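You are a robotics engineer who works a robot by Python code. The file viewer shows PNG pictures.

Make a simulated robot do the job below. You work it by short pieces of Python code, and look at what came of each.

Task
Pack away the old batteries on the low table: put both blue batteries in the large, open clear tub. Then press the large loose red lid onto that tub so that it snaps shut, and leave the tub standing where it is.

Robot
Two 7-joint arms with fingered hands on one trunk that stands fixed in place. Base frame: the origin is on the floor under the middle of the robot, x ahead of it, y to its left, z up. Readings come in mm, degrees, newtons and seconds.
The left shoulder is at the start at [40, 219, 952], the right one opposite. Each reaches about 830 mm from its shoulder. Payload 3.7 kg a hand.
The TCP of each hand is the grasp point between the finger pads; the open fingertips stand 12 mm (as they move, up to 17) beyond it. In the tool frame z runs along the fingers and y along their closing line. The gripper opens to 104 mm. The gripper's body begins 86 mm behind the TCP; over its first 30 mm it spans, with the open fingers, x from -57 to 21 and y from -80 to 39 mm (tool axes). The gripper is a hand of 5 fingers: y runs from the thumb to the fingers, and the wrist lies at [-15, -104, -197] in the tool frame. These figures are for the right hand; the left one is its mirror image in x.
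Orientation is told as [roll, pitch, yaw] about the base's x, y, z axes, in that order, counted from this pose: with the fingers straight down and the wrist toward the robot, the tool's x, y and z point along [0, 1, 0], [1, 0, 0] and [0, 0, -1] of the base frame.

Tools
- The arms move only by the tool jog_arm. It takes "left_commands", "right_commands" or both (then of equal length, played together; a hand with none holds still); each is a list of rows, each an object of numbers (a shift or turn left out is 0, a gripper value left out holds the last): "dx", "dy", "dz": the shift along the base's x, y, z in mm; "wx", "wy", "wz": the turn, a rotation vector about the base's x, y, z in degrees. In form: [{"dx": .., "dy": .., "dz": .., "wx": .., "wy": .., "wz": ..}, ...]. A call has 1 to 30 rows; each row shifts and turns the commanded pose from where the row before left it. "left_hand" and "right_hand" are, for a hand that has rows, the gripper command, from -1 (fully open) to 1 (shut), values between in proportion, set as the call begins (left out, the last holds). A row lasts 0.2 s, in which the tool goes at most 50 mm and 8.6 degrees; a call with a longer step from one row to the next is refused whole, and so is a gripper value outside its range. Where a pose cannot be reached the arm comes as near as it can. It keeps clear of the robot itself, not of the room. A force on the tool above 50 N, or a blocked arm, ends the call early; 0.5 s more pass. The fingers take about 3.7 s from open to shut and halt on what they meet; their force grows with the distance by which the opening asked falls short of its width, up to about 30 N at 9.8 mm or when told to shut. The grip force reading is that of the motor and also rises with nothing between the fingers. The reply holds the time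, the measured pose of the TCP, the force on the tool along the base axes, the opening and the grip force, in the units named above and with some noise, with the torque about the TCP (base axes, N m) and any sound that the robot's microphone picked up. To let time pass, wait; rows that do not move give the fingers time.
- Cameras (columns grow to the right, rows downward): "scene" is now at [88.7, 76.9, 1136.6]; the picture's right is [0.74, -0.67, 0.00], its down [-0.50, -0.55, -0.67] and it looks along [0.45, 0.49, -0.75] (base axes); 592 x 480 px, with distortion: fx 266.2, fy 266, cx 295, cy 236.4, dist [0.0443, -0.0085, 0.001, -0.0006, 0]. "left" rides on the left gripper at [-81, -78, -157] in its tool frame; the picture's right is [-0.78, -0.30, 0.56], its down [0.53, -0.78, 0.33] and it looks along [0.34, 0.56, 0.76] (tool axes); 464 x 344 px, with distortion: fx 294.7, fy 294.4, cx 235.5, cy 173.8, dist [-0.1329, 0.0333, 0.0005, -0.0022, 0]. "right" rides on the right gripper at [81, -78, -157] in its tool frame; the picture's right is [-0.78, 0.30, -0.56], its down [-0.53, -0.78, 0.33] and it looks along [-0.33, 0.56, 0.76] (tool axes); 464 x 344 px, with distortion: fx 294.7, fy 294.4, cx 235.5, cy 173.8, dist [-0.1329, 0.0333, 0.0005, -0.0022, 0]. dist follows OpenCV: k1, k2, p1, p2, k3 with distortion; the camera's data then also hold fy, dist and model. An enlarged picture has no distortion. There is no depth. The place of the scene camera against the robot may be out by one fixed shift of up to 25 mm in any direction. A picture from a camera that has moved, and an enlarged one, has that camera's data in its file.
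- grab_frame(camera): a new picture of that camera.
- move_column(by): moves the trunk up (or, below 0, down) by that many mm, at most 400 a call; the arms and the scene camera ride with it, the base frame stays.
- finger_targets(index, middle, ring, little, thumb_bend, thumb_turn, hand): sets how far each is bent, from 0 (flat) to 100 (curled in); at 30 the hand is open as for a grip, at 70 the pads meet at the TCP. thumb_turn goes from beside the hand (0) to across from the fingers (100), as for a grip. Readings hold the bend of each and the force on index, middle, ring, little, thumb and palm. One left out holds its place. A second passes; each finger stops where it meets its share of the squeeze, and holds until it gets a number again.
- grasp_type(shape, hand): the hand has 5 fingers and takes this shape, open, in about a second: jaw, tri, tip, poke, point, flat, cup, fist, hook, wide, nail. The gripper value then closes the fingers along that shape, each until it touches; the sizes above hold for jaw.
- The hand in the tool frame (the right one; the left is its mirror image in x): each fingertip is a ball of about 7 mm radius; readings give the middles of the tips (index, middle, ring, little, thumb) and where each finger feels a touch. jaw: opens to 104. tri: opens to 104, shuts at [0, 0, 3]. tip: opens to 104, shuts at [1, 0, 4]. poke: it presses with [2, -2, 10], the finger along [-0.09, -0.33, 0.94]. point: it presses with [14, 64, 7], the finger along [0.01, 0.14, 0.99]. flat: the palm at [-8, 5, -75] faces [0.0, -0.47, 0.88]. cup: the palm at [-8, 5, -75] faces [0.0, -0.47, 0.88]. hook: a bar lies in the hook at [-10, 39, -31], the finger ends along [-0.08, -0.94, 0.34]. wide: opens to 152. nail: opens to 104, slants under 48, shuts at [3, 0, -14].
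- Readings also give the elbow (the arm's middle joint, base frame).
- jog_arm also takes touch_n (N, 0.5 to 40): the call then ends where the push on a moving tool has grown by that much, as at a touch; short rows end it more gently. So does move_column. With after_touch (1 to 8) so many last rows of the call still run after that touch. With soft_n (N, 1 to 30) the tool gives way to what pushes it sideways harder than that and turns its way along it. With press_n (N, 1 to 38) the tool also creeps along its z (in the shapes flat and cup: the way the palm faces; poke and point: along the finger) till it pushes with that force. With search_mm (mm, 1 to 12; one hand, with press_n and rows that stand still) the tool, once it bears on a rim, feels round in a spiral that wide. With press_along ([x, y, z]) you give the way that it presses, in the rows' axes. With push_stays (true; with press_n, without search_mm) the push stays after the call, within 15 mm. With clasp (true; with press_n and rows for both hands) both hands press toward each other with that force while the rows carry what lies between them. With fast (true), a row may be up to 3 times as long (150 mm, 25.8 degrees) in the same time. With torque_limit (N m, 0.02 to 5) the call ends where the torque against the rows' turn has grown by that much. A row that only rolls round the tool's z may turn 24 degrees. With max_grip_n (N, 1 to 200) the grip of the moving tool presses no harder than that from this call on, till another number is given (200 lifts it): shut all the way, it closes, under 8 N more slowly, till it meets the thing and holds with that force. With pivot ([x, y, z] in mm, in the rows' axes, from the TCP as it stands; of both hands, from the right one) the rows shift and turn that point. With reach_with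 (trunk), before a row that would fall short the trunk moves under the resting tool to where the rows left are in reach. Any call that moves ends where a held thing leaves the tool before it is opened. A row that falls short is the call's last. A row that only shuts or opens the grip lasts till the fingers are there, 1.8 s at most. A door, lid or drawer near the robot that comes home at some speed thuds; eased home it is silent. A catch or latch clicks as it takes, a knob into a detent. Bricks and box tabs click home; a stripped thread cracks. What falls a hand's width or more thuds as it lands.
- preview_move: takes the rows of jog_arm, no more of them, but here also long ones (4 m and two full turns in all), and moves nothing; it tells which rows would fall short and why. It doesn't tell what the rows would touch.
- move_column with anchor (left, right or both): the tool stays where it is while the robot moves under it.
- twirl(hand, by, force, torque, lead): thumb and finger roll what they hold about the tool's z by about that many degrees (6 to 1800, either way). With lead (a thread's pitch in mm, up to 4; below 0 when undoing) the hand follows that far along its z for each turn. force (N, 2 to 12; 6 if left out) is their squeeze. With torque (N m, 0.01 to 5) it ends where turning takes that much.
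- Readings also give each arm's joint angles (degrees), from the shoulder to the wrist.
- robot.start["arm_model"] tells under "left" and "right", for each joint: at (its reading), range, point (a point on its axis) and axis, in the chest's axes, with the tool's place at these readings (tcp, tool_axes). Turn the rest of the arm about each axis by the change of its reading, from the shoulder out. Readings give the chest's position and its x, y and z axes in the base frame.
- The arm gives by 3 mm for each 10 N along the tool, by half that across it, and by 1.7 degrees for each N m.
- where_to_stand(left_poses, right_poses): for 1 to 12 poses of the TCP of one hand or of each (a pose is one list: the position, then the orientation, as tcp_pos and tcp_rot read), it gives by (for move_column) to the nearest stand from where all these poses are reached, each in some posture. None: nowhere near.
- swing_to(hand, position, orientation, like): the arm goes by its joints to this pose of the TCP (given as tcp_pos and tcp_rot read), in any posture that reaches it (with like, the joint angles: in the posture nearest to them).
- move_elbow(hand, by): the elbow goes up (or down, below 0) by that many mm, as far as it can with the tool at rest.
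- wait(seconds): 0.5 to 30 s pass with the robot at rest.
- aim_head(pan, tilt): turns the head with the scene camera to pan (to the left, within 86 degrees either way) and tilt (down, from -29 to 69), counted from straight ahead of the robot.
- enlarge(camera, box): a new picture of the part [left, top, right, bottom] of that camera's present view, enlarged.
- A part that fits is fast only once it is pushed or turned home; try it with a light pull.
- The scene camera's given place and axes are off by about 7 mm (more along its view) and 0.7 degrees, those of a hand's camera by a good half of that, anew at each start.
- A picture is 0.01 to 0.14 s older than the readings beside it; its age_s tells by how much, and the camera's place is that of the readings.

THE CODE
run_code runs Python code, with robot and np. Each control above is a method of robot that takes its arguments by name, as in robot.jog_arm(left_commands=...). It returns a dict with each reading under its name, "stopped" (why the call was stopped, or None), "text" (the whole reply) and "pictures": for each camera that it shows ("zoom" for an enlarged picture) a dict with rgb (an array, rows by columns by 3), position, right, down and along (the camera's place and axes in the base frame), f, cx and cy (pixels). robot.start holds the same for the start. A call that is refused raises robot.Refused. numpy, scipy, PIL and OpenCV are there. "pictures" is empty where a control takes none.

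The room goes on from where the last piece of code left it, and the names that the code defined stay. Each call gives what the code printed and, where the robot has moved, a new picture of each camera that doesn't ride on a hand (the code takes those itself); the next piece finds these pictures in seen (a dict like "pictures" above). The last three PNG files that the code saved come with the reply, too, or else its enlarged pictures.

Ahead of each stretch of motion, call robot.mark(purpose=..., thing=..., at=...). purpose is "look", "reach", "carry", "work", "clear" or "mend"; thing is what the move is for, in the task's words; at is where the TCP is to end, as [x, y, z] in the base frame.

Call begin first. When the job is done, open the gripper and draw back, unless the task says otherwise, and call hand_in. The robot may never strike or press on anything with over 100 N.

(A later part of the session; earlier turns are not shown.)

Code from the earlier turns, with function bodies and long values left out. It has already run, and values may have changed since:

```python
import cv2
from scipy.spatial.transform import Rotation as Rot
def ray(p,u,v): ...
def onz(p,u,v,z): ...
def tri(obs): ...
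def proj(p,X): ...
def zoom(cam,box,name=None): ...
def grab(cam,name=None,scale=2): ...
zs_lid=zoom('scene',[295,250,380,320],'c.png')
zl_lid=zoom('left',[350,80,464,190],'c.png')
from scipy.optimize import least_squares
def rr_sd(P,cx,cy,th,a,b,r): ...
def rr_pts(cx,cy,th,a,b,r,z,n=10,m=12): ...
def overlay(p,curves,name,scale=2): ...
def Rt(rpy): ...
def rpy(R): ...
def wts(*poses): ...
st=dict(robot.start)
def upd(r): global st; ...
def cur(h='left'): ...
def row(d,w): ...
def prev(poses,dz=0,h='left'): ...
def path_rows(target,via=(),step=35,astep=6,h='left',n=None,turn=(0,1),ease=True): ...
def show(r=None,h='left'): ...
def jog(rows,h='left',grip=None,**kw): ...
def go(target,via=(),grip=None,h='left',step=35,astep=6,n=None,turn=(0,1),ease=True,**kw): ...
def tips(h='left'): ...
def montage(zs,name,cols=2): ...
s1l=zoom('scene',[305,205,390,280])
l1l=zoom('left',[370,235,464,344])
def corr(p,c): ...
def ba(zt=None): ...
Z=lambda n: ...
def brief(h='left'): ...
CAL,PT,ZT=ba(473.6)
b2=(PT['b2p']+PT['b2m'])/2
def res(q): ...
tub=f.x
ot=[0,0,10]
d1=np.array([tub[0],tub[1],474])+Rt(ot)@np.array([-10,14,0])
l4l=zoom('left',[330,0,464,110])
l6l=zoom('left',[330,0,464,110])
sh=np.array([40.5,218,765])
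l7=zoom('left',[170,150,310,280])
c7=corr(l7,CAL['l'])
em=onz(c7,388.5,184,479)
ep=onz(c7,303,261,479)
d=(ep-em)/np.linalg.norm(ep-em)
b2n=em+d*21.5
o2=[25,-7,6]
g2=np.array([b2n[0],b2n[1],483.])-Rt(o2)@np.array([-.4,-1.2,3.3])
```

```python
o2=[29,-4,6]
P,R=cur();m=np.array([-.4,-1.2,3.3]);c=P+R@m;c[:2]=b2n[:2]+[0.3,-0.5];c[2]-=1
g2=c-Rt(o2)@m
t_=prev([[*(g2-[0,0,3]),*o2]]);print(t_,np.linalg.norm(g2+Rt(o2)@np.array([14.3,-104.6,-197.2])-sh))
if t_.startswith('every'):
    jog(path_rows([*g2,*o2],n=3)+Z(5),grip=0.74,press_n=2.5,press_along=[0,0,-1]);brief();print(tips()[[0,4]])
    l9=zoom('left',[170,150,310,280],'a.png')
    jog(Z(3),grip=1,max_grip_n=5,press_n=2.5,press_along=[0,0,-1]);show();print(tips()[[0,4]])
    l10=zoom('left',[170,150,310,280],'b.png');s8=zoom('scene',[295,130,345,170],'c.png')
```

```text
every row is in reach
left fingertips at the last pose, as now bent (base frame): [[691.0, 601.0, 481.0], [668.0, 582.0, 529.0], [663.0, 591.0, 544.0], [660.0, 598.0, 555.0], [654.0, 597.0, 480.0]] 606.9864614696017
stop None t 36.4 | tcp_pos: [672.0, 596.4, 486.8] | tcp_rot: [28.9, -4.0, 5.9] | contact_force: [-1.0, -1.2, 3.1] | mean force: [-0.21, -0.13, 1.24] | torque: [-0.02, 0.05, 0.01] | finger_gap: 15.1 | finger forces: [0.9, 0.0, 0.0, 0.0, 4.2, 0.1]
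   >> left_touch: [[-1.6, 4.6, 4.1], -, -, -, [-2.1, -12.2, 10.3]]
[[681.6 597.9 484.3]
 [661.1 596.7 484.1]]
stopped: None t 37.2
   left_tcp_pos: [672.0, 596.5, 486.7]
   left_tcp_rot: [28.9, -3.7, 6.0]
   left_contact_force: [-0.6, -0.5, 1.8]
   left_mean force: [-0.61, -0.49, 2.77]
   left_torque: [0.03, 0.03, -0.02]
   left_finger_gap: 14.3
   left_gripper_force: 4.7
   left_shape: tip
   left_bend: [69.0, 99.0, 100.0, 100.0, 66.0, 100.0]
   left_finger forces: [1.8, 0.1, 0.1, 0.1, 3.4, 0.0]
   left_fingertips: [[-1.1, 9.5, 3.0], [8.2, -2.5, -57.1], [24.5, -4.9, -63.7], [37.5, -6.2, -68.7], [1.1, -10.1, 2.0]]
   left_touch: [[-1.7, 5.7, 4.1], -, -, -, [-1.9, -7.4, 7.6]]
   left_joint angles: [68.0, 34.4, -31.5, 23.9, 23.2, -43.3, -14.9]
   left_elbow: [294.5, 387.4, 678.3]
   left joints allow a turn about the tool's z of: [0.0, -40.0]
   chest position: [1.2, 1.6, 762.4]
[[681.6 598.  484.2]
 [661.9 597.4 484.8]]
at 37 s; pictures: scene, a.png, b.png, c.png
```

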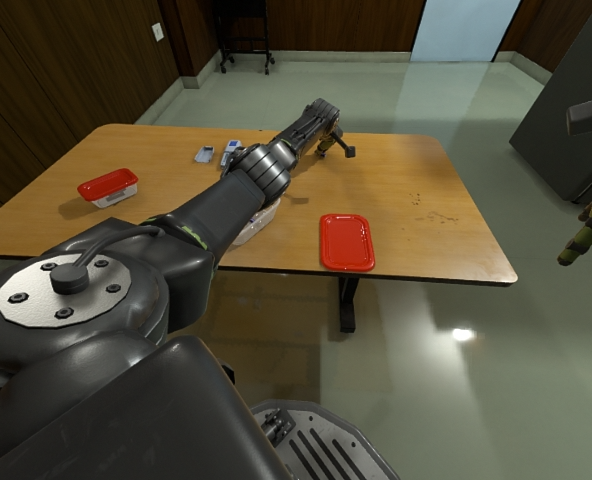

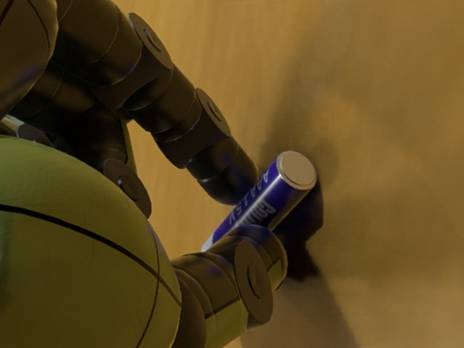

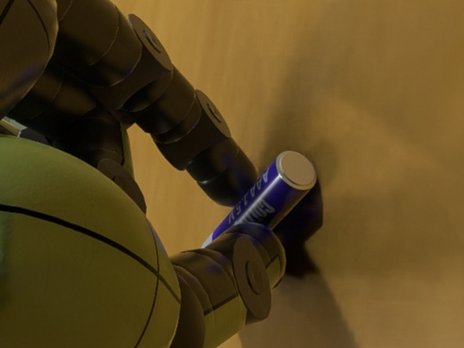

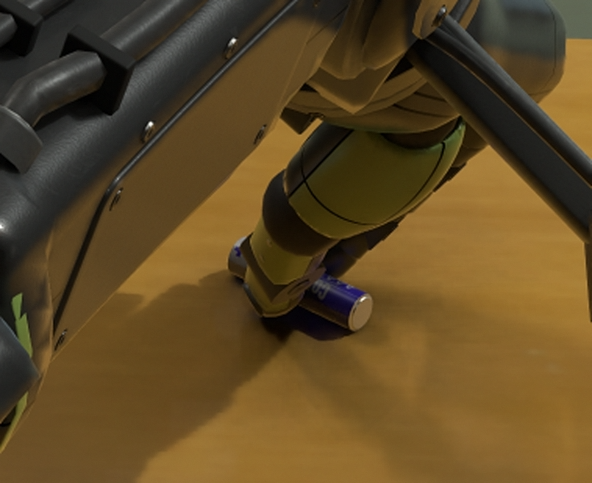

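```python
ot2=[14,0,10]
d2=np.array([tub[0],tub[1],492])+Rt(ot)@np.array([-2,-8,0])
robot.mark(purpose='carry',thing='far blue battery',at=d2.tolist())
jog([row([0,0,z_],[0,0,0]) for z_ in (2,3,5,8,8)]);show()
l10=zoom('left',[170,150,310,280],'b.png');s8=zoom('scene',[295,125,345,170],'c.png')
print(prev([[d2[0],d2[1],570,*ot2],[*d2,*ot2]]))
```

```text
stopped: stopped in row 5 (left hand): the held thing left the tool; the commanded pose is now the measured one t 38.6
   left_tcp_pos: [673.0, 597.7, 504.2]
   left_tcp_rot: [28.8, -4.0, 6.1]
   left_contact_force: [-0.3, -1.0, 1.2]
   left_torque: [0.03, 0.04, 0.02]
   left_finger_gap: 0.0
   left_gripper_force: 3.3
   left_shape: tip
   left_bend: [69.0, 93.0, 95.0, 96.0, 71.0, 100.0]
   left_finger forces: [0.1, 0.0, 0.1, 0.1, 0.0, 0.0]
   left_fingertips: [[-0.9, 6.2, 3.5], [9.3, -4.1, -47.1], [25.6, -7.4, -55.0], [35.8, -7.8, -62.4], [-0.7, -6.5, 2.7]]
   left_joint angles: [68.0, 35.7, -31.2, 27.9, 23.2, -46.8, -14.5]
   left_elbow: [290.1, 393.3, 679.9]
   left joints allow a turn about the tool's z of: [10.0, -50.0]
   chest position: [1.5, 1.8, 762.4]
   stopped in row 5 (left hand): the held thing left the tool; the commanded pose is now the measured one
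every row is in reach
left fingertips at the last pose, as now bent (base frame): [[313.0, 494.0, 488.0], [303.0, 489.0, 540.0], [298.0, 502.0, 552.0], [296.0, 511.0, 561.0], [300.0, 492.0, 489.0]]
at 39 s; pictures: scene, b.png, c.png
```

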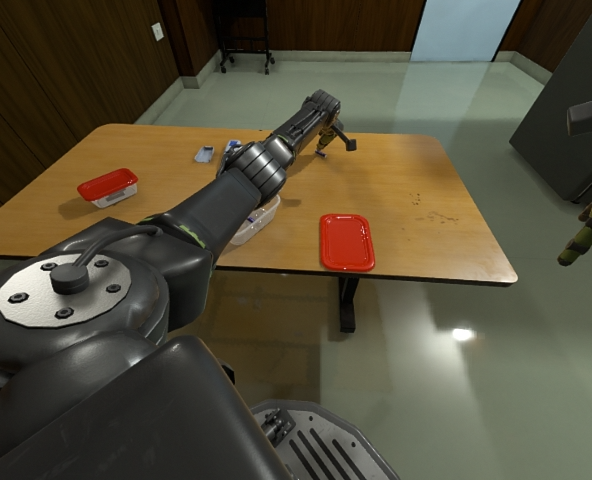

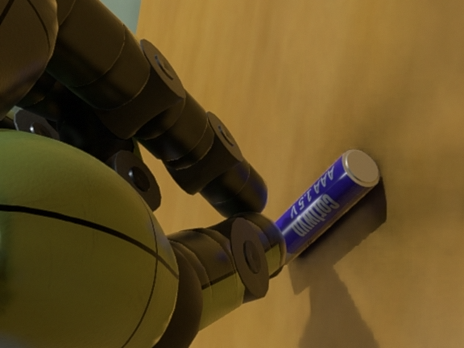

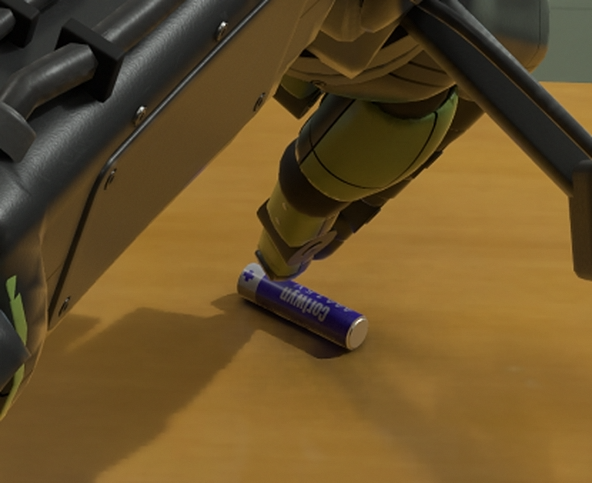

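```python
c7=corr(l10,CAL['l'])
em=onz(c7,361,168,479.3);ep=onz(c7,286,240,479.3)
d=(ep-em)/np.linalg.norm(ep-em);b2n=em+d*21.5;yw=np.degrees(np.arctan2(d[1],d[0]))-90;print(em,ep,b2n,yw)
o2=[29,-8.5,6]
g2=np.array([b2n[0],b2n[1],484.5])-Rt(o2)@np.array([-3,-1.5,-14.5])
t_=prev([[*(g2-[0,0,4]),*o2]]);print(g2,t_,np.linalg.norm(g2+Rt(o2)@np.array([14.3,-104.6,-197.2])-sh))
if t_.startswith('every') and abs(yw-6)<8:
    robot.mark(purpose='mend',thing='far blue battery',at=g2.tolist())
    upd(robot.grasp_type(shape='nail',hand='left'))
    go([g2[0],g2[1],g2[2]+7,*o2],grip=0.56,n=14);show();print(tips()[[0,4]])
    l11=zoom('left',[170,160,310,290]);overlay(corr(l11,CAL['l']),[np.array([em,b2n]),tips()[[0,4]]],'a.png')
    s8=zoom('scene',[295,125,345,170],'c.png')
```

```text
[674.9 575.5 479.3] [672.1 613.1 479.3] [673.3 596.9 479.3] 4.3120997664088065
[675.4 606.9 473.6] every row is in reach
left fingertips at the last pose, as now bent (base frame): [[681.0, 608.0, 467.0], [666.0, 590.0, 514.0], [660.0, 600.0, 528.0], [657.0, 606.0, 539.0], [668.0, 607.0, 466.0]] 605.7630541279723
stopped: None t 42.7
   left_tcp_pos: [675.8, 605.9, 480.9]
   left_tcp_rot: [28.9, -8.3, 6.0]
   left_contact_force: [-0.4, -1.0, -0.1]
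   left_torque: [0.01, -0.02, -0.01]
   left_finger_gap: 22.2
   left_gripper_force: 0.0
   left_shape: nail
   left_bend: [71.0, 93.0, 95.0, 96.0, 50.0, 100.0]
   left_finger forces: [0.0, 0.1, 0.1, 0.0, 0.0, 0.0]
   left_fingertips: [[-1.8, 18.6, -12.6], [9.3, -4.1, -47.1], [25.6, -7.4, -55.0], [36.1, -7.8, -61.9], [-1.4, -18.3, -16.1]]
   left_joint angles: [64.0, 36.3, -30.1, 27.7, 22.8, -39.0, -12.0]
   left_elbow: [281.6, 399.5, 665.3]
   left joints allow a turn about the tool's z of: [10.0, -40.0]
   chest position: [1.4, 1.8, 762.4]
[[693.4 600.  493.6]
 [656.8 594.8 491.5]]
at 43 s; pictures: scene, a.png, c.png
```

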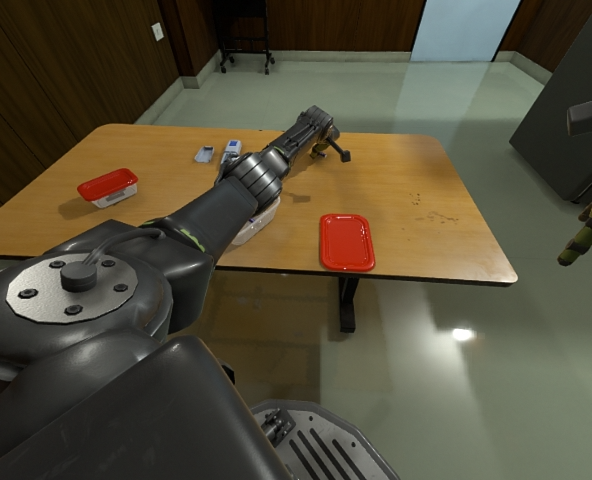

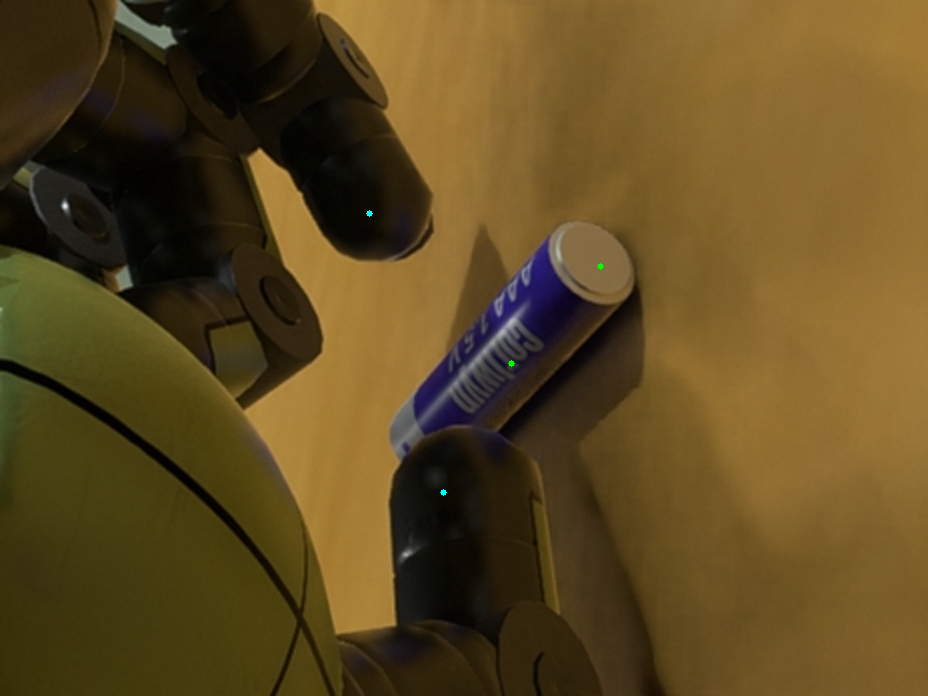

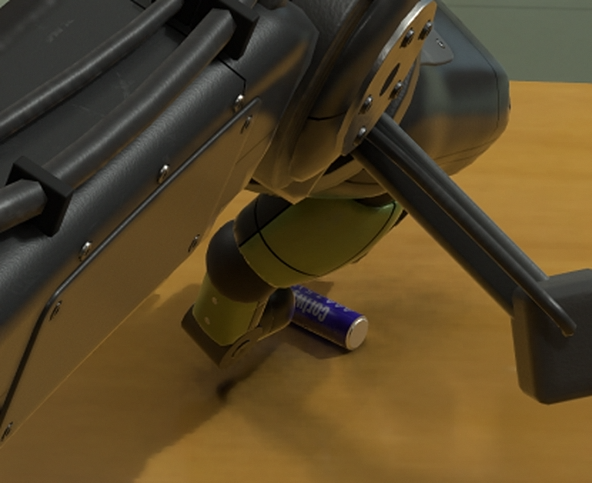

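```python
jog([row([-.5,0,-2.5],[0,0,0]) for _ in range(3)]+Z(5),press_n=3,press_along=[0,0,-1]);brief();print(tips()[[0,4]],st['left_joint angles'])
l11=zoom('left',[170,160,310,290],'a.png');s8=zoom('scene',[295,125,345,170],'c.png')
```

```text
stop None t 44.8 | tcp_pos: [674.8, 606.4, 474.2] | tcp_rot: [29.0, -8.4, 5.9] | contact_force: [0.3, 1.7, 4.7] | mean force: [0.04, 0.5, 4.0] | torque: [-0.07, 0.12, 0.0] | finger_gap: 22.8 | finger forces: [0.1, 0.0, 0.0, 0.0, 4.7, 0.0]
   >> left_touch: [-, -, -, -, [-7.3, -22.0, -8.2]]
[[692.4 600.5 487. ]
 [655.5 594.1 483. ]] [63.7, 36.0, -30.0, 26.7, 22.9, -37.9, -12.3]
at 45 s; pictures: scene, a.png, c.png
```

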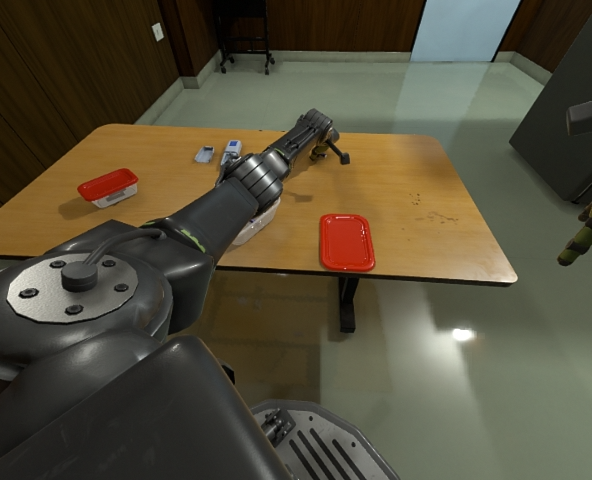

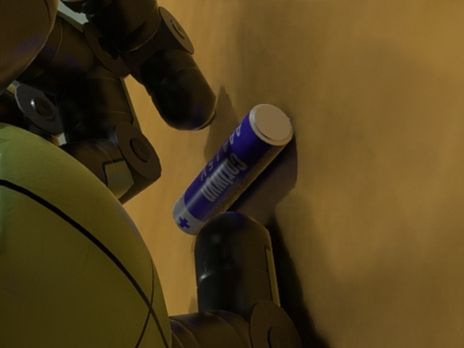

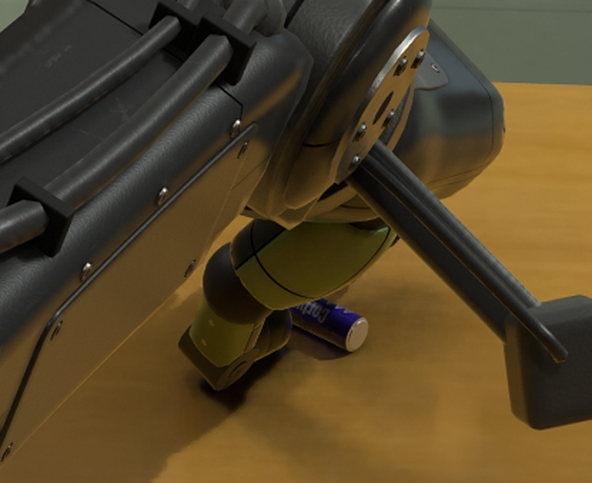

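```python
m=np.array([-2.5,-1,-14.3]);P,R=cur();c0=P+R@m
oa=np.array(st['left_tcp_rot']);ob=np.array([16,0,6.])
c1=c0+38*np.array([-np.cos(np.radians(6)),-np.sin(np.radians(6)),0])+[0,0,-2.5]
rows=[];Pp,Rp=P,R;D=[]
n=9
for i in range(1,n+1):
    u=i/n;Ri=Rt(oa+(ob-oa)*u);Pi=c0+(c1-c0)*u-Ri@m
    rows.append(row(Pi-Pp,Rot.from_matrix(Ri@Rp.T).as_rotvec(degrees=True)));Pp,Rp=Pi,Ri
    D.append(np.linalg.norm(Pi+Ri@np.array([14.3,-104.6,-197.2])-sh))
print(np.array(D))
if max(D)<608.5:
    robot.mark(purpose='mend',thing='far blue battery',at=Pp.tolist())
    jog(Z(1),grip=0.84,max_grip_n=5,press_n=1,press_along=[0,0,-1]);brief();print(tips()[[0,4]])
    l12=zoom('left',[170,160,310,290],'b.png')
    jog(rows,press_n=1,press_along=[0,0,-1]);brief();print(tips()[[0,4]],st['left_joint angles'])
    l11=zoom('left',[170,160,310,290],'a.png');s8=zoom('scene',[285,125,345,175],'c.png')
```

```text
[604.2 603.6 603.1 602.9 602.8 602.9 603.1 603.5 604. ]
stop None t 46.1 | tcp_pos: [673.1, 605.9, 473.5] | tcp_rot: [29.0, -8.3, 6.0] | contact_force: [0.4, 0.0, -1.0] | mean force: None | torque: [0.01, -0.01, 0.0] | finger_gap: 8.8 | finger forces: [0.0, 0.0, 0.0, 0.0, 0.0, 0.1]
[[683.6 598.3 484.9]
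 [661.1 594.9 483.7]]
stop None t 48.5 | tcp_pos: [634.4, 600.4, 470.6] | tcp_rot: [16.0, 0.1, 6.2] | contact_force: [-0.1, 0.1, 1.5] | mean force: None | torque: [-0.04, 0.0, 0.01] | finger_gap: 9.1 | finger forces: [1.8, 0.0, 0.0, 0.1, 0.9, 0.1]
   >> left_touch: [[-7.1, 7.3, -6.8], -, -, -, [-7.0, -7.7, -8.1]]
[[646.8 594.7 483.3]
 [622.6 593.3 483.5]] [63.8, 39.7, -24.1, 28.9, 36.8, -52.6, -22.8]
at 48 s; pictures: scene, b.png, a.png, c.png
```

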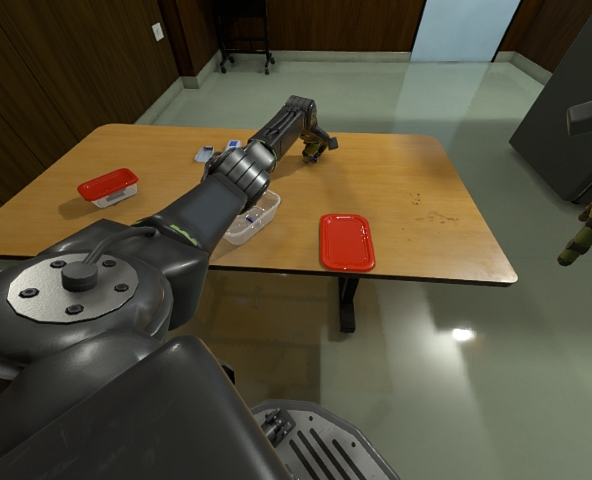

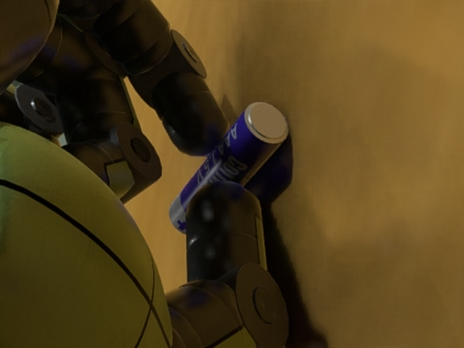

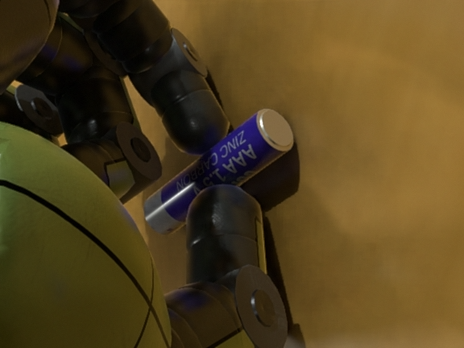

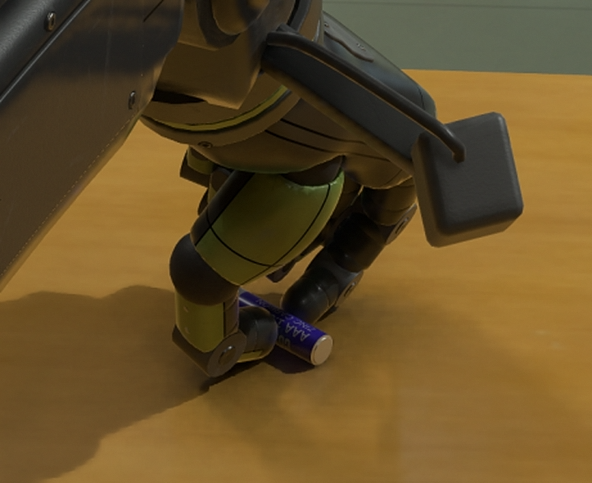

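```python
c7=corr(l11,CAL['l'])
for zz in (479.3,480.3):
    em=onz(c7,276,130,zz);ep=onz(c7,161,215,zz)
    d=(ep-em)/np.linalg.norm(ep-em);b2n=em+d*21.5;yw=np.degrees(np.arctan2(d[1],d[0]))-90;print(em,ep,b2n,yw,np.linalg.norm(ep-em))
print(tips()[[0,4]].mean(0))
```

```text
[635.2 573.7 479.3] [633.7 617.5 479.3] [634.5 595.2 479.3] 1.8811625056327443 43.85130184312197
[634.6 572.8 480.3] [633.2 616.3 480.3] [633.9 594.3 480.3] 1.881162505632716 43.48123589785234
[634.7 594.  483.4]
at 48 s; pictures: none, as the robot has not moved
```

```python
jog(Z(3),press_n=3,press_along=[0,0,-1]);brief();print(tips()[[0,4]])
jog(Z(3),grip=1,max_grip_n=5,press_n=3,press_along=[0,0,-1]);brief();print(tips()[[0,4]],st['left_fingertips'])
ot2=[12,0,10]
d2=np.array([tub[0],tub[1],474])+Rt(ot)@np.array([0,-10,0])
robot.mark(purpose='carry',thing='far blue battery',at=d2.tolist())
jog([row([0,0,z_],[0,0,0]) for z_ in (4,8,8,8)]);brief();print(st['left_fingertips'])
l11=zoom('left',[170,160,310,290],'a.png');s8=zoom('scene',[285,115,345,175],'c.png')
print(prev([[d2[0],d2[1],570,*ot2],[*d2,*ot2]]))
```

```text
stop None t 49.4 | tcp_pos: [634.9, 600.6, 470.3] | tcp_rot: [16.1, 0.0, 6.2] | contact_force: [0.2, 0.4, 4.3] | mean force: [-0.18, 0.0, 2.53] | torque: [-0.04, 0.0, 0.03] | finger_gap: 9.2 | finger forces: [3.7, 0.0, 0.1, 0.1, 0.3, 0.0]
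   >> left_touch: [[-7.2, 9.3, -7.2], -, -, -, -]
[[646.6 595.5 483.2]
 [622.8 592.3 483.8]]
stop None t 50.9 | tcp_pos: [634.8, 600.4, 470.2] | tcp_rot: [16.1, 0.0, 6.2] | contact_force: [0.1, -0.9, 4.5] | mean force: [0.47, 0.25, 2.64] | torque: [-0.04, -0.06, 0.02] | finger_gap: 6.9 | finger forces: [7.9, 0.0, 0.0, 0.1, 4.3, 0.0]
   >> left_touch: [[-4.4, 8.3, -8.2], -, -, -, [-2.6, -6.0, -12.1]]
[[645.4 594.4 482.7]
 [624.8 592.4 484.4]] [[-3.4, 9.9, -14.0], [7.6, -3.2, -56.5], [25.4, -6.5, -63.0], [36.0, -7.6, -67.9], [-2.7, -10.8, -15.6]]
stop None t 52.1 | tcp_pos: [633.6, 600.1, 496.4] | tcp_rot: [16.1, 0.1, 6.2] | contact_force: [-0.1, 0.9, -0.3] | mean force: None | torque: [-0.02, -0.01, 0.04] | finger_gap: 6.6 | finger forces: [1.9, 0.1, 0.1, 0.1, 2.0, 0.0]
   >> left_touch: [[1.5, 4.7, -9.0], -, -, -, [0.4, -6.4, -8.1]]
[[-3.4, 9.9, -14.0], [7.7, -4.5, -54.2], [24.7, -5.7, -61.2], [36.7, -6.7, -67.3], [-3.8, -12.0, -14.4]]
every row is in reach
left fingertips at the last pose, as now bent (base frame): [[317.0, 489.0, 487.0], [302.0, 490.0, 529.0], [298.0, 504.0, 539.0], [295.0, 515.0, 548.0], [295.0, 486.0, 488.0]]
at 52 s; pictures: scene, a.png, c.png
```

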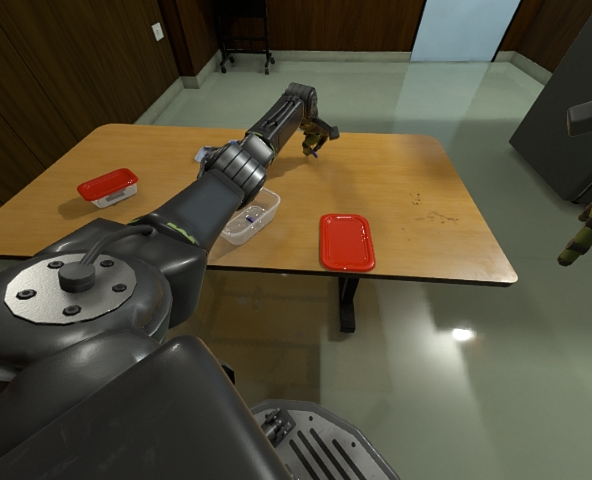

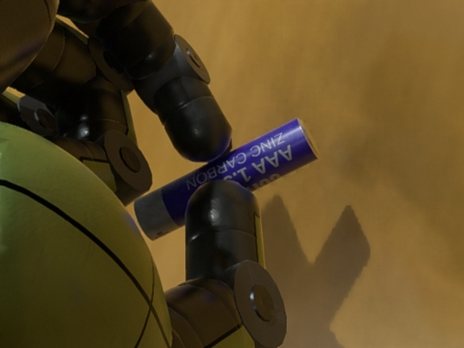

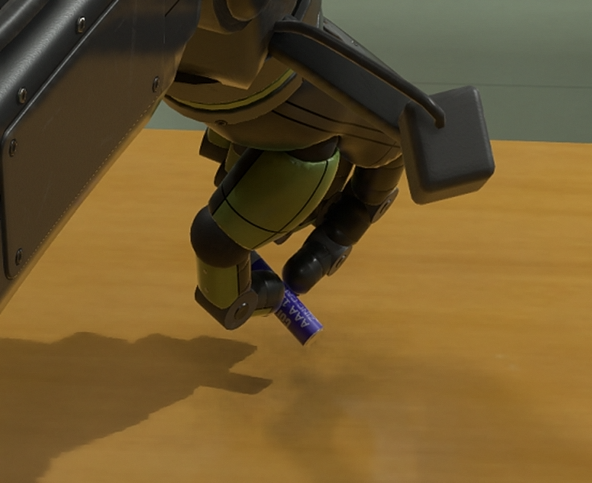

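```python
import time
time.sleep(2)
l13=zoom('left',[170,160,310,290]);l14=zoom('left',[205,190,275,245]);s9=zoom('scene',[298,135,330,165])
montage([l11,l13,l14,s9],'a.png')
```

```text
at 52 s; pictures: a.png
```

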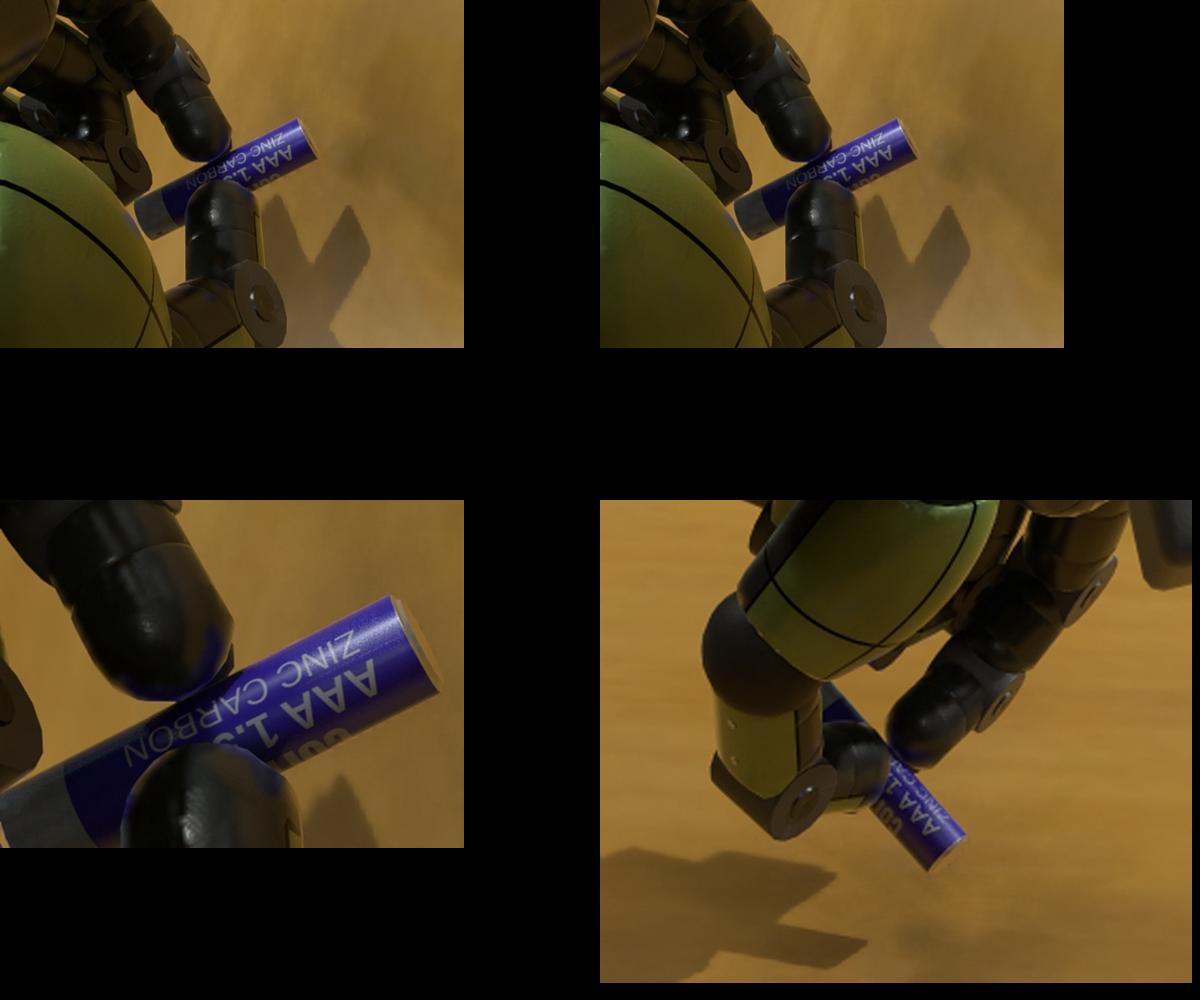

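```python
d2=np.array([tub[0],tub[1],486])+Rt(ot)@np.array([-8,-10,0])
rows=path_rows([d2[0],d2[1],555,*ot],via=[[560,575,520],[500,550,590],[380,510,570]],n=28)
print((cur()[0]+np.cumsum([[r_['dx'],r_['dy'],r_['dz']] for r_ in rows],0))[::3])
robot.mark(purpose='carry',thing='far blue battery',at=d2.tolist())
jog(rows);brief()
L15=grab('left','a.png');l15t=zoom('left',[190,105,410,344]);s8=zoom('scene',[195,150,295,250],'c.png')
```

```text
[[627.3 597.9 498.6]
 [603.1 589.5 508.8]
 [571.9 578.2 524.5]
 [534.2 564.4 542.2]
 [491.  548.9 557. ]
 [445.2 532.9 565.5]
 [400.6 517.7 567.2]
 [361.1 504.7 564.2]
 [329.2 494.5 559.4]
 [306.3 487.4 555. ]]
stop None t 58.8 | tcp_pos: [307.1, 486.8, 554.2] | tcp_rot: [-0.1, -0.3, 9.8] | contact_force: [1.1, 0.7, -0.4] | mean force: None | torque: [-0.02, 0.0, -0.04] | finger_gap: 6.6 | finger forces: [1.9, 0.1, 0.0, 0.0, 1.9, 0.0]
   >> left_touch: [[1.2, 4.7, -7.9], -, -, -, [1.1, -6.1, -7.9]]
at 59 s; pictures: scene, a.png, c.png
```

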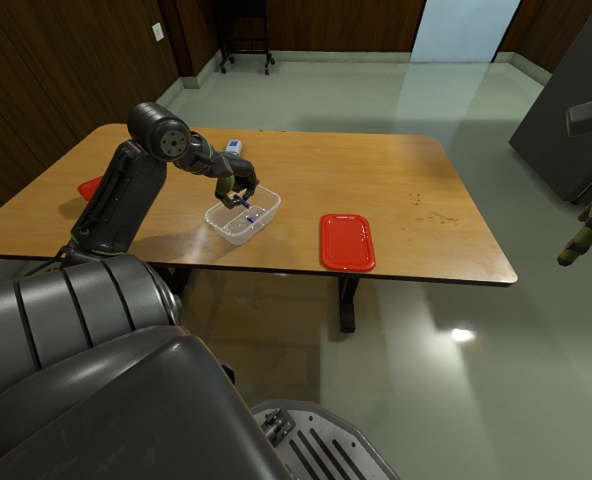

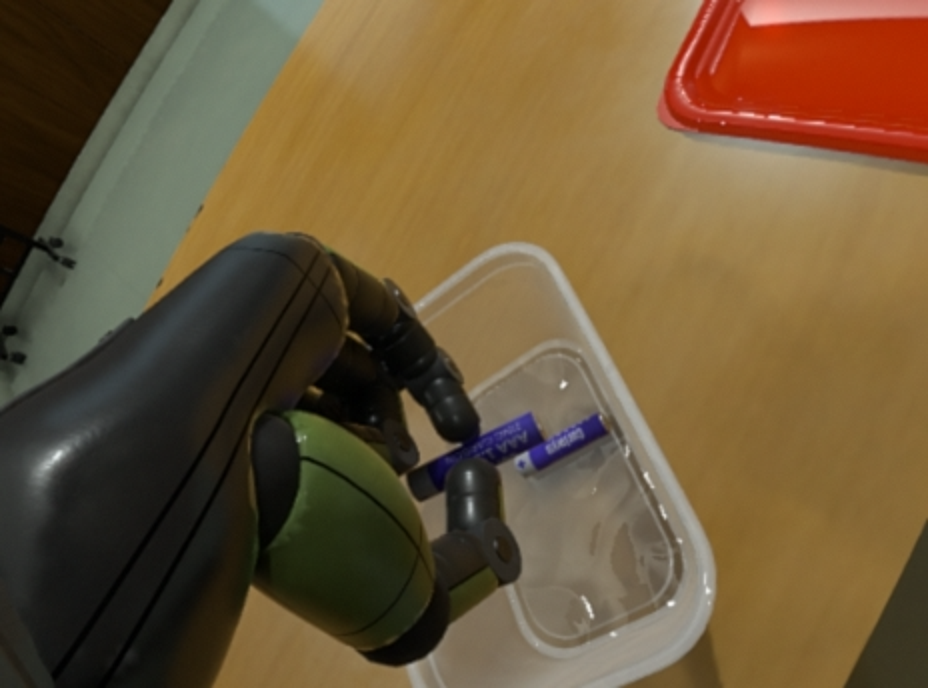

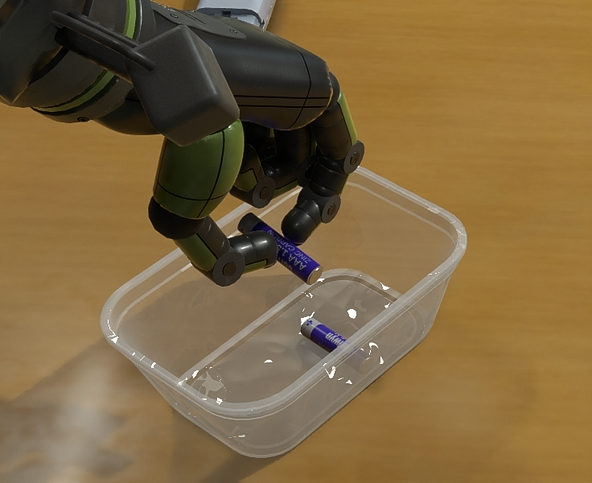

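```python
l15l=zoom('left',[320,0,464,110])
go([d2[0],d2[1],510,*ot],step=14)
go([d2[0],d2[1],483,*ot],step=8,touch_n=3);brief()
robot.mark(purpose='clear',thing='far blue battery',at=[d2[0],d2[1],560])
jog(Z(1),grip=0.58);brief()
L16=grab('left','a.png');l16l=zoom('left',[290,0,380,60]);l16t=zoom('left',[140,50,340,344])
sa=zoom('scene',[312,245,347,275]);sb=zoom('scene',[350,248,385,278]);sc=zoom('scene',[312,207,347,237])
montage([sa,sb,sc,l16l],'b.png')
```

```text
stop None t 61.7 | tcp_pos: [308.9, 486.9, 484.3] | tcp_rot: [-0.3, -0.1, 10.4] | contact_force: [-0.3, -0.5, -0.1] | mean force: None | torque: [-0.02, 0.0, -0.01] | finger_gap: 6.6 | finger forces: [1.8, 0.1, 0.1, 0.1, 2.1, 0.0]
   >> left_touch: [[1.0, 3.8, -8.2], -, -, -, [0.6, -6.8, -8.2]]
stop None t 63.0 | tcp_pos: [309.3, 488.2, 483.6] | tcp_rot: [-0.2, 0.0, 10.4] | contact_force: [0.9, -0.1, 1.1] | mean force: [0.06, -0.09, 0.0] | torque: [0.01, 0.0, -0.02] | finger_gap: 21.8 | finger forces: [0.1, 0.0, 0.0, 0.0, 0.0, 0.1]
at 63 s; pictures: scene, a.png, b.png
```

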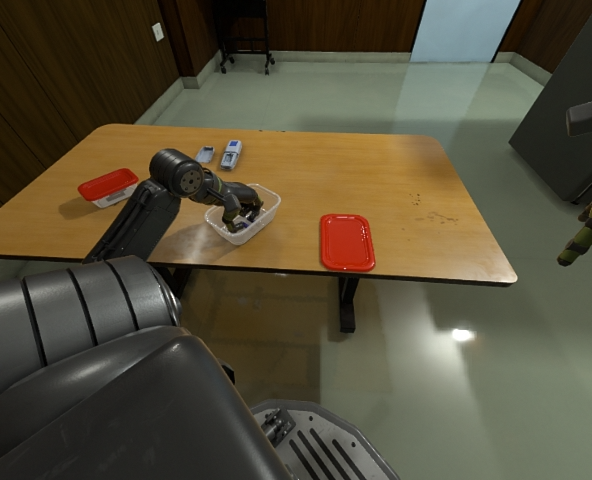

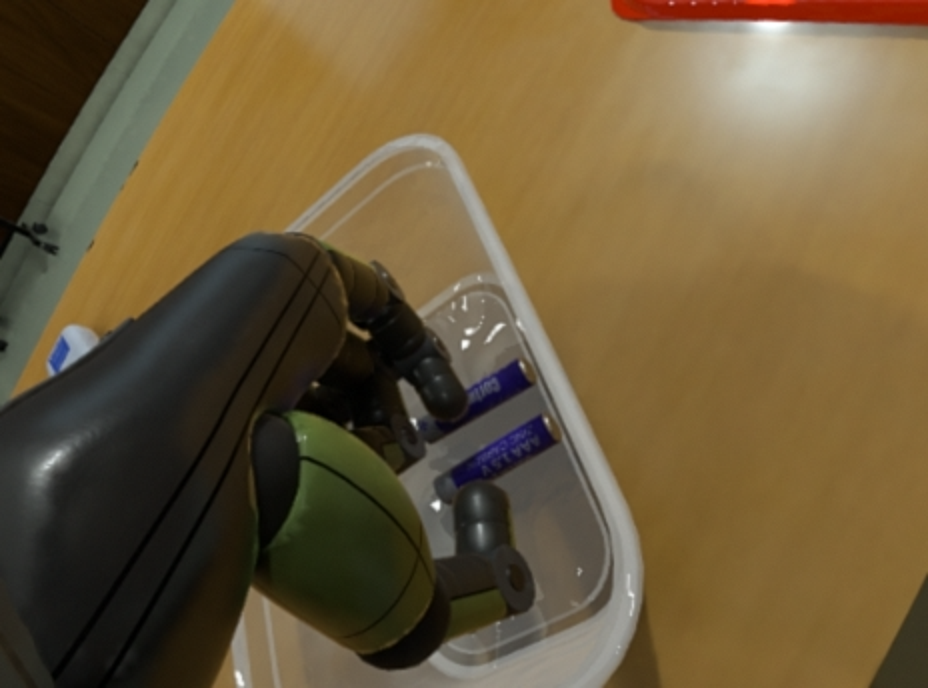

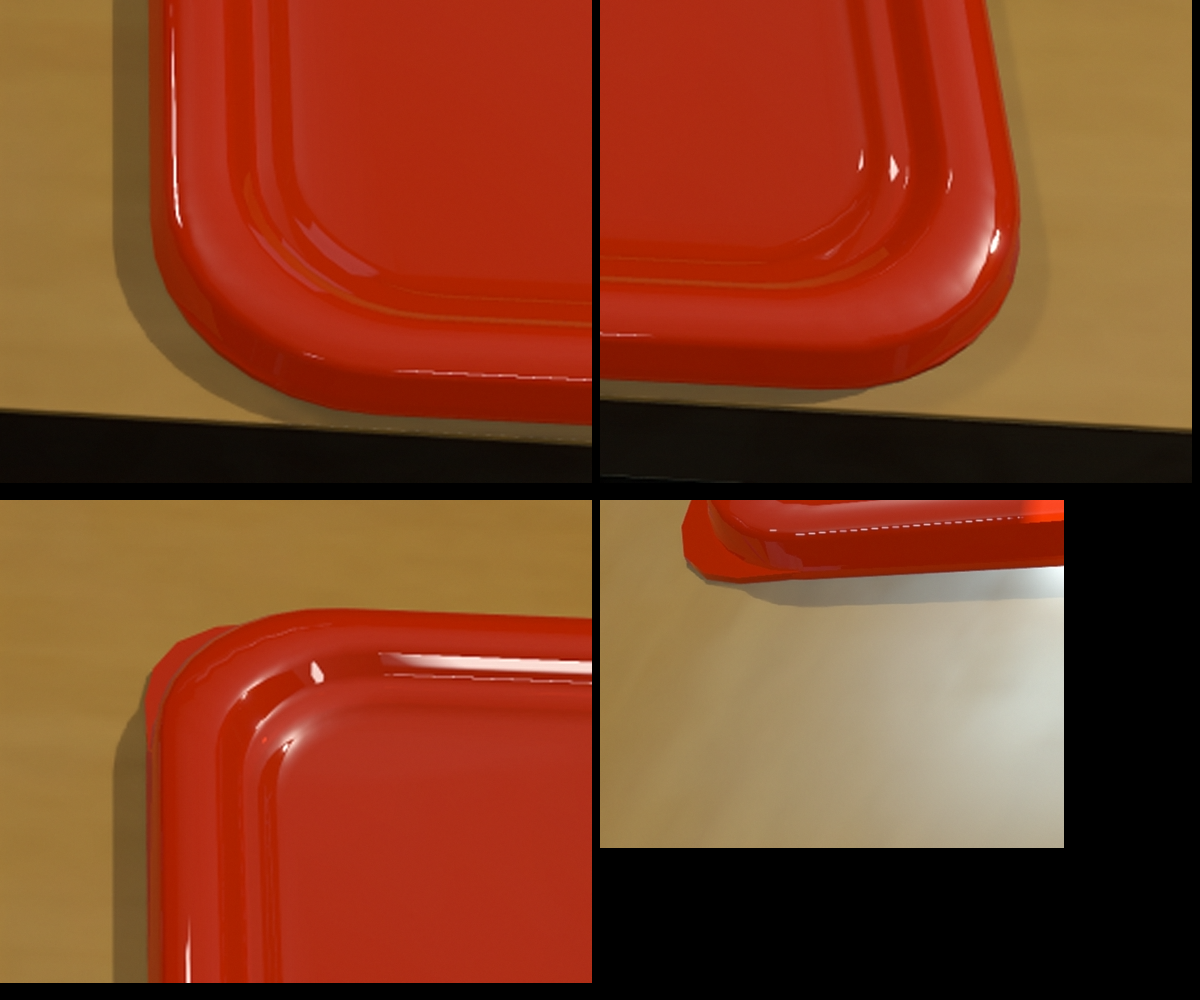

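```python
def redmask(p):
    a=p['rgb'].astype(float);return ((a[...,0]>45)&(a[...,1]<0.45*a[...,0])).astype(np.uint8)
def red_contour(p,stepn=6,dark_ok=False):
    m=redmask(p);m=cv2.morphologyEx(m,cv2.MORPH_CLOSE,np.ones((3,3),np.uint8))
    cs,_=cv2.findContours(m,cv2.RETR_EXTERNAL,cv2.CHAIN_APPROX_NONE);cs=[c for c in cs if cv2.contourArea(c)>300]
    c=np.concatenate(cs)[:,0,:];hull=cv2.convexHull(c);H,W=m.shape
    out=[q for q in c[::stepn] if 3<q[0]<W-4 and 3<q[1]<H-4 and abs(cv2.pointPolygonTest(hull,(float(q[0]),float(q[1])),True))<1.5]
    return np.array(out,float)
def rays(p,U):
    D=((U[:,0]-p['cx'])/p['f'])[:,None]*p['right']+((U[:,1]-p['cy'])/p['f'])[:,None]*p['down']+p['along']
    return np.repeat(np.array(p['position'],float)[None],len(U),0),D
def lid_sd(O,D,pose,dims):
    Rl=Rot.from_euler('xyz',pose[3:],degrees=True).as_matrix();o=(O-pose[:3])@Rl;d=D@Rl
    a,b,r,h=dims;out=[];Ps=[]
    for z_,ins in ((0,0),(1,0),(h-2,.8),(h-.6,1.5),(h,3)):
        P=o+d*((z_-o[:,2])/d[:,2])[:,None];out.append(rr_sd(P,0,0,0,a,b,r)+ins);Ps.append(P)
    return np.min(out,0),Ps[0]
def lid_curves(pose,dims):
    Rl=Rot.from_euler('xyz',pose[3:],degrees=True).as_matrix();a,b,r,h=dims
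    return [rr_pts(0,0,0,a,b,r,0)@Rl.T+pose[:3],rr_pts(0,0,0,a-1.5,b-1.5,r-1.5,h-.6)@Rl.T+pose[:3]]
def lid_rays(pics,pose,dims):
    Os=[];Ds=[];I=[]
    for i,(c,p) in enumerate(pics):
        O,D=rays(corr(p,CAL[c]),red_contour(p));sd,P=lid_sd(O,D,pose,dims)
        k=~((P[:,0]>52)&(P[:,1]>24))&(np.abs(sd)<12);Os.append(O[k]);Ds.append(D[k]);I+=[i]*k.sum()
    return np.concatenate(Os),np.concatenate(Ds),np.array(I)
pics=[('s',zs_lid),('s',s1l),('l',zl_lid),('l',l1l),('l',l4l),('l',l6l),('l',l15l),('l',l16l)]
lp=np.array([452,299,474,0,0,44.3]);ld=np.array([87,60,29,10.])
O,D,I=lid_rays(pics,lp,ld)
f=least_squares(lambda q:lid_sd(O,D,np.array([q[0],q[1],474,0,0,q[2]]),q[3:])[0],[452,299,44.3,87,60,29,10],loss='soft_l1')
print(f.x,[(round(f.fun[I==i].mean(),1),round(f.fun[I==i].std(),1)) for i in range(len(pics))])
lp=np.array([f.x[0],f.x[1],474,0,0,f.x[2]]);ld=f.x[3:]
overlay(corr(s1l,CAL['s']),lid_curves(lp,ld),'a.png');overlay(corr(l16l,CAL['l']),lid_curves(lp,ld),'b.png')
print(prev([[d2[0],d2[1],570,*ot],[440,290,560,0,0,-45.7],[440,290,478,0,0,-45.7],[440,290,570,0,0,-45.7],[305,495,570,0,0,-80],[305,495,530,0,0,-80]]))
```

```text
[455.1 298.1  44.6  85.6  58.3  29.3   7.6] [(np.float64(0.1), np.float64(0.6)), (np.float64(0.3), np.float64(0.5)), (np.float64(0.6), np.float64(0.9)), (np.float64(0.1), np.float64(0.5)), (np.float64(-0.4), np.float64(1.5)), (np.float64(-0.7), np.float64(0.2)), (np.float64(-0.6), np.float64(1.4)), (np.float64(0.4), np.float64(0.1))]
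every row is in reach
left fingertips at the last pose, as now bent (base frame): [[305.0, 476.0, 544.0], [311.0, 499.0, 578.0], [327.0, 504.0, 587.0], [338.0, 507.0, 593.0], [297.0, 512.0, 545.0]]
at 63 s; pictures: scene, a.png, b.png
```

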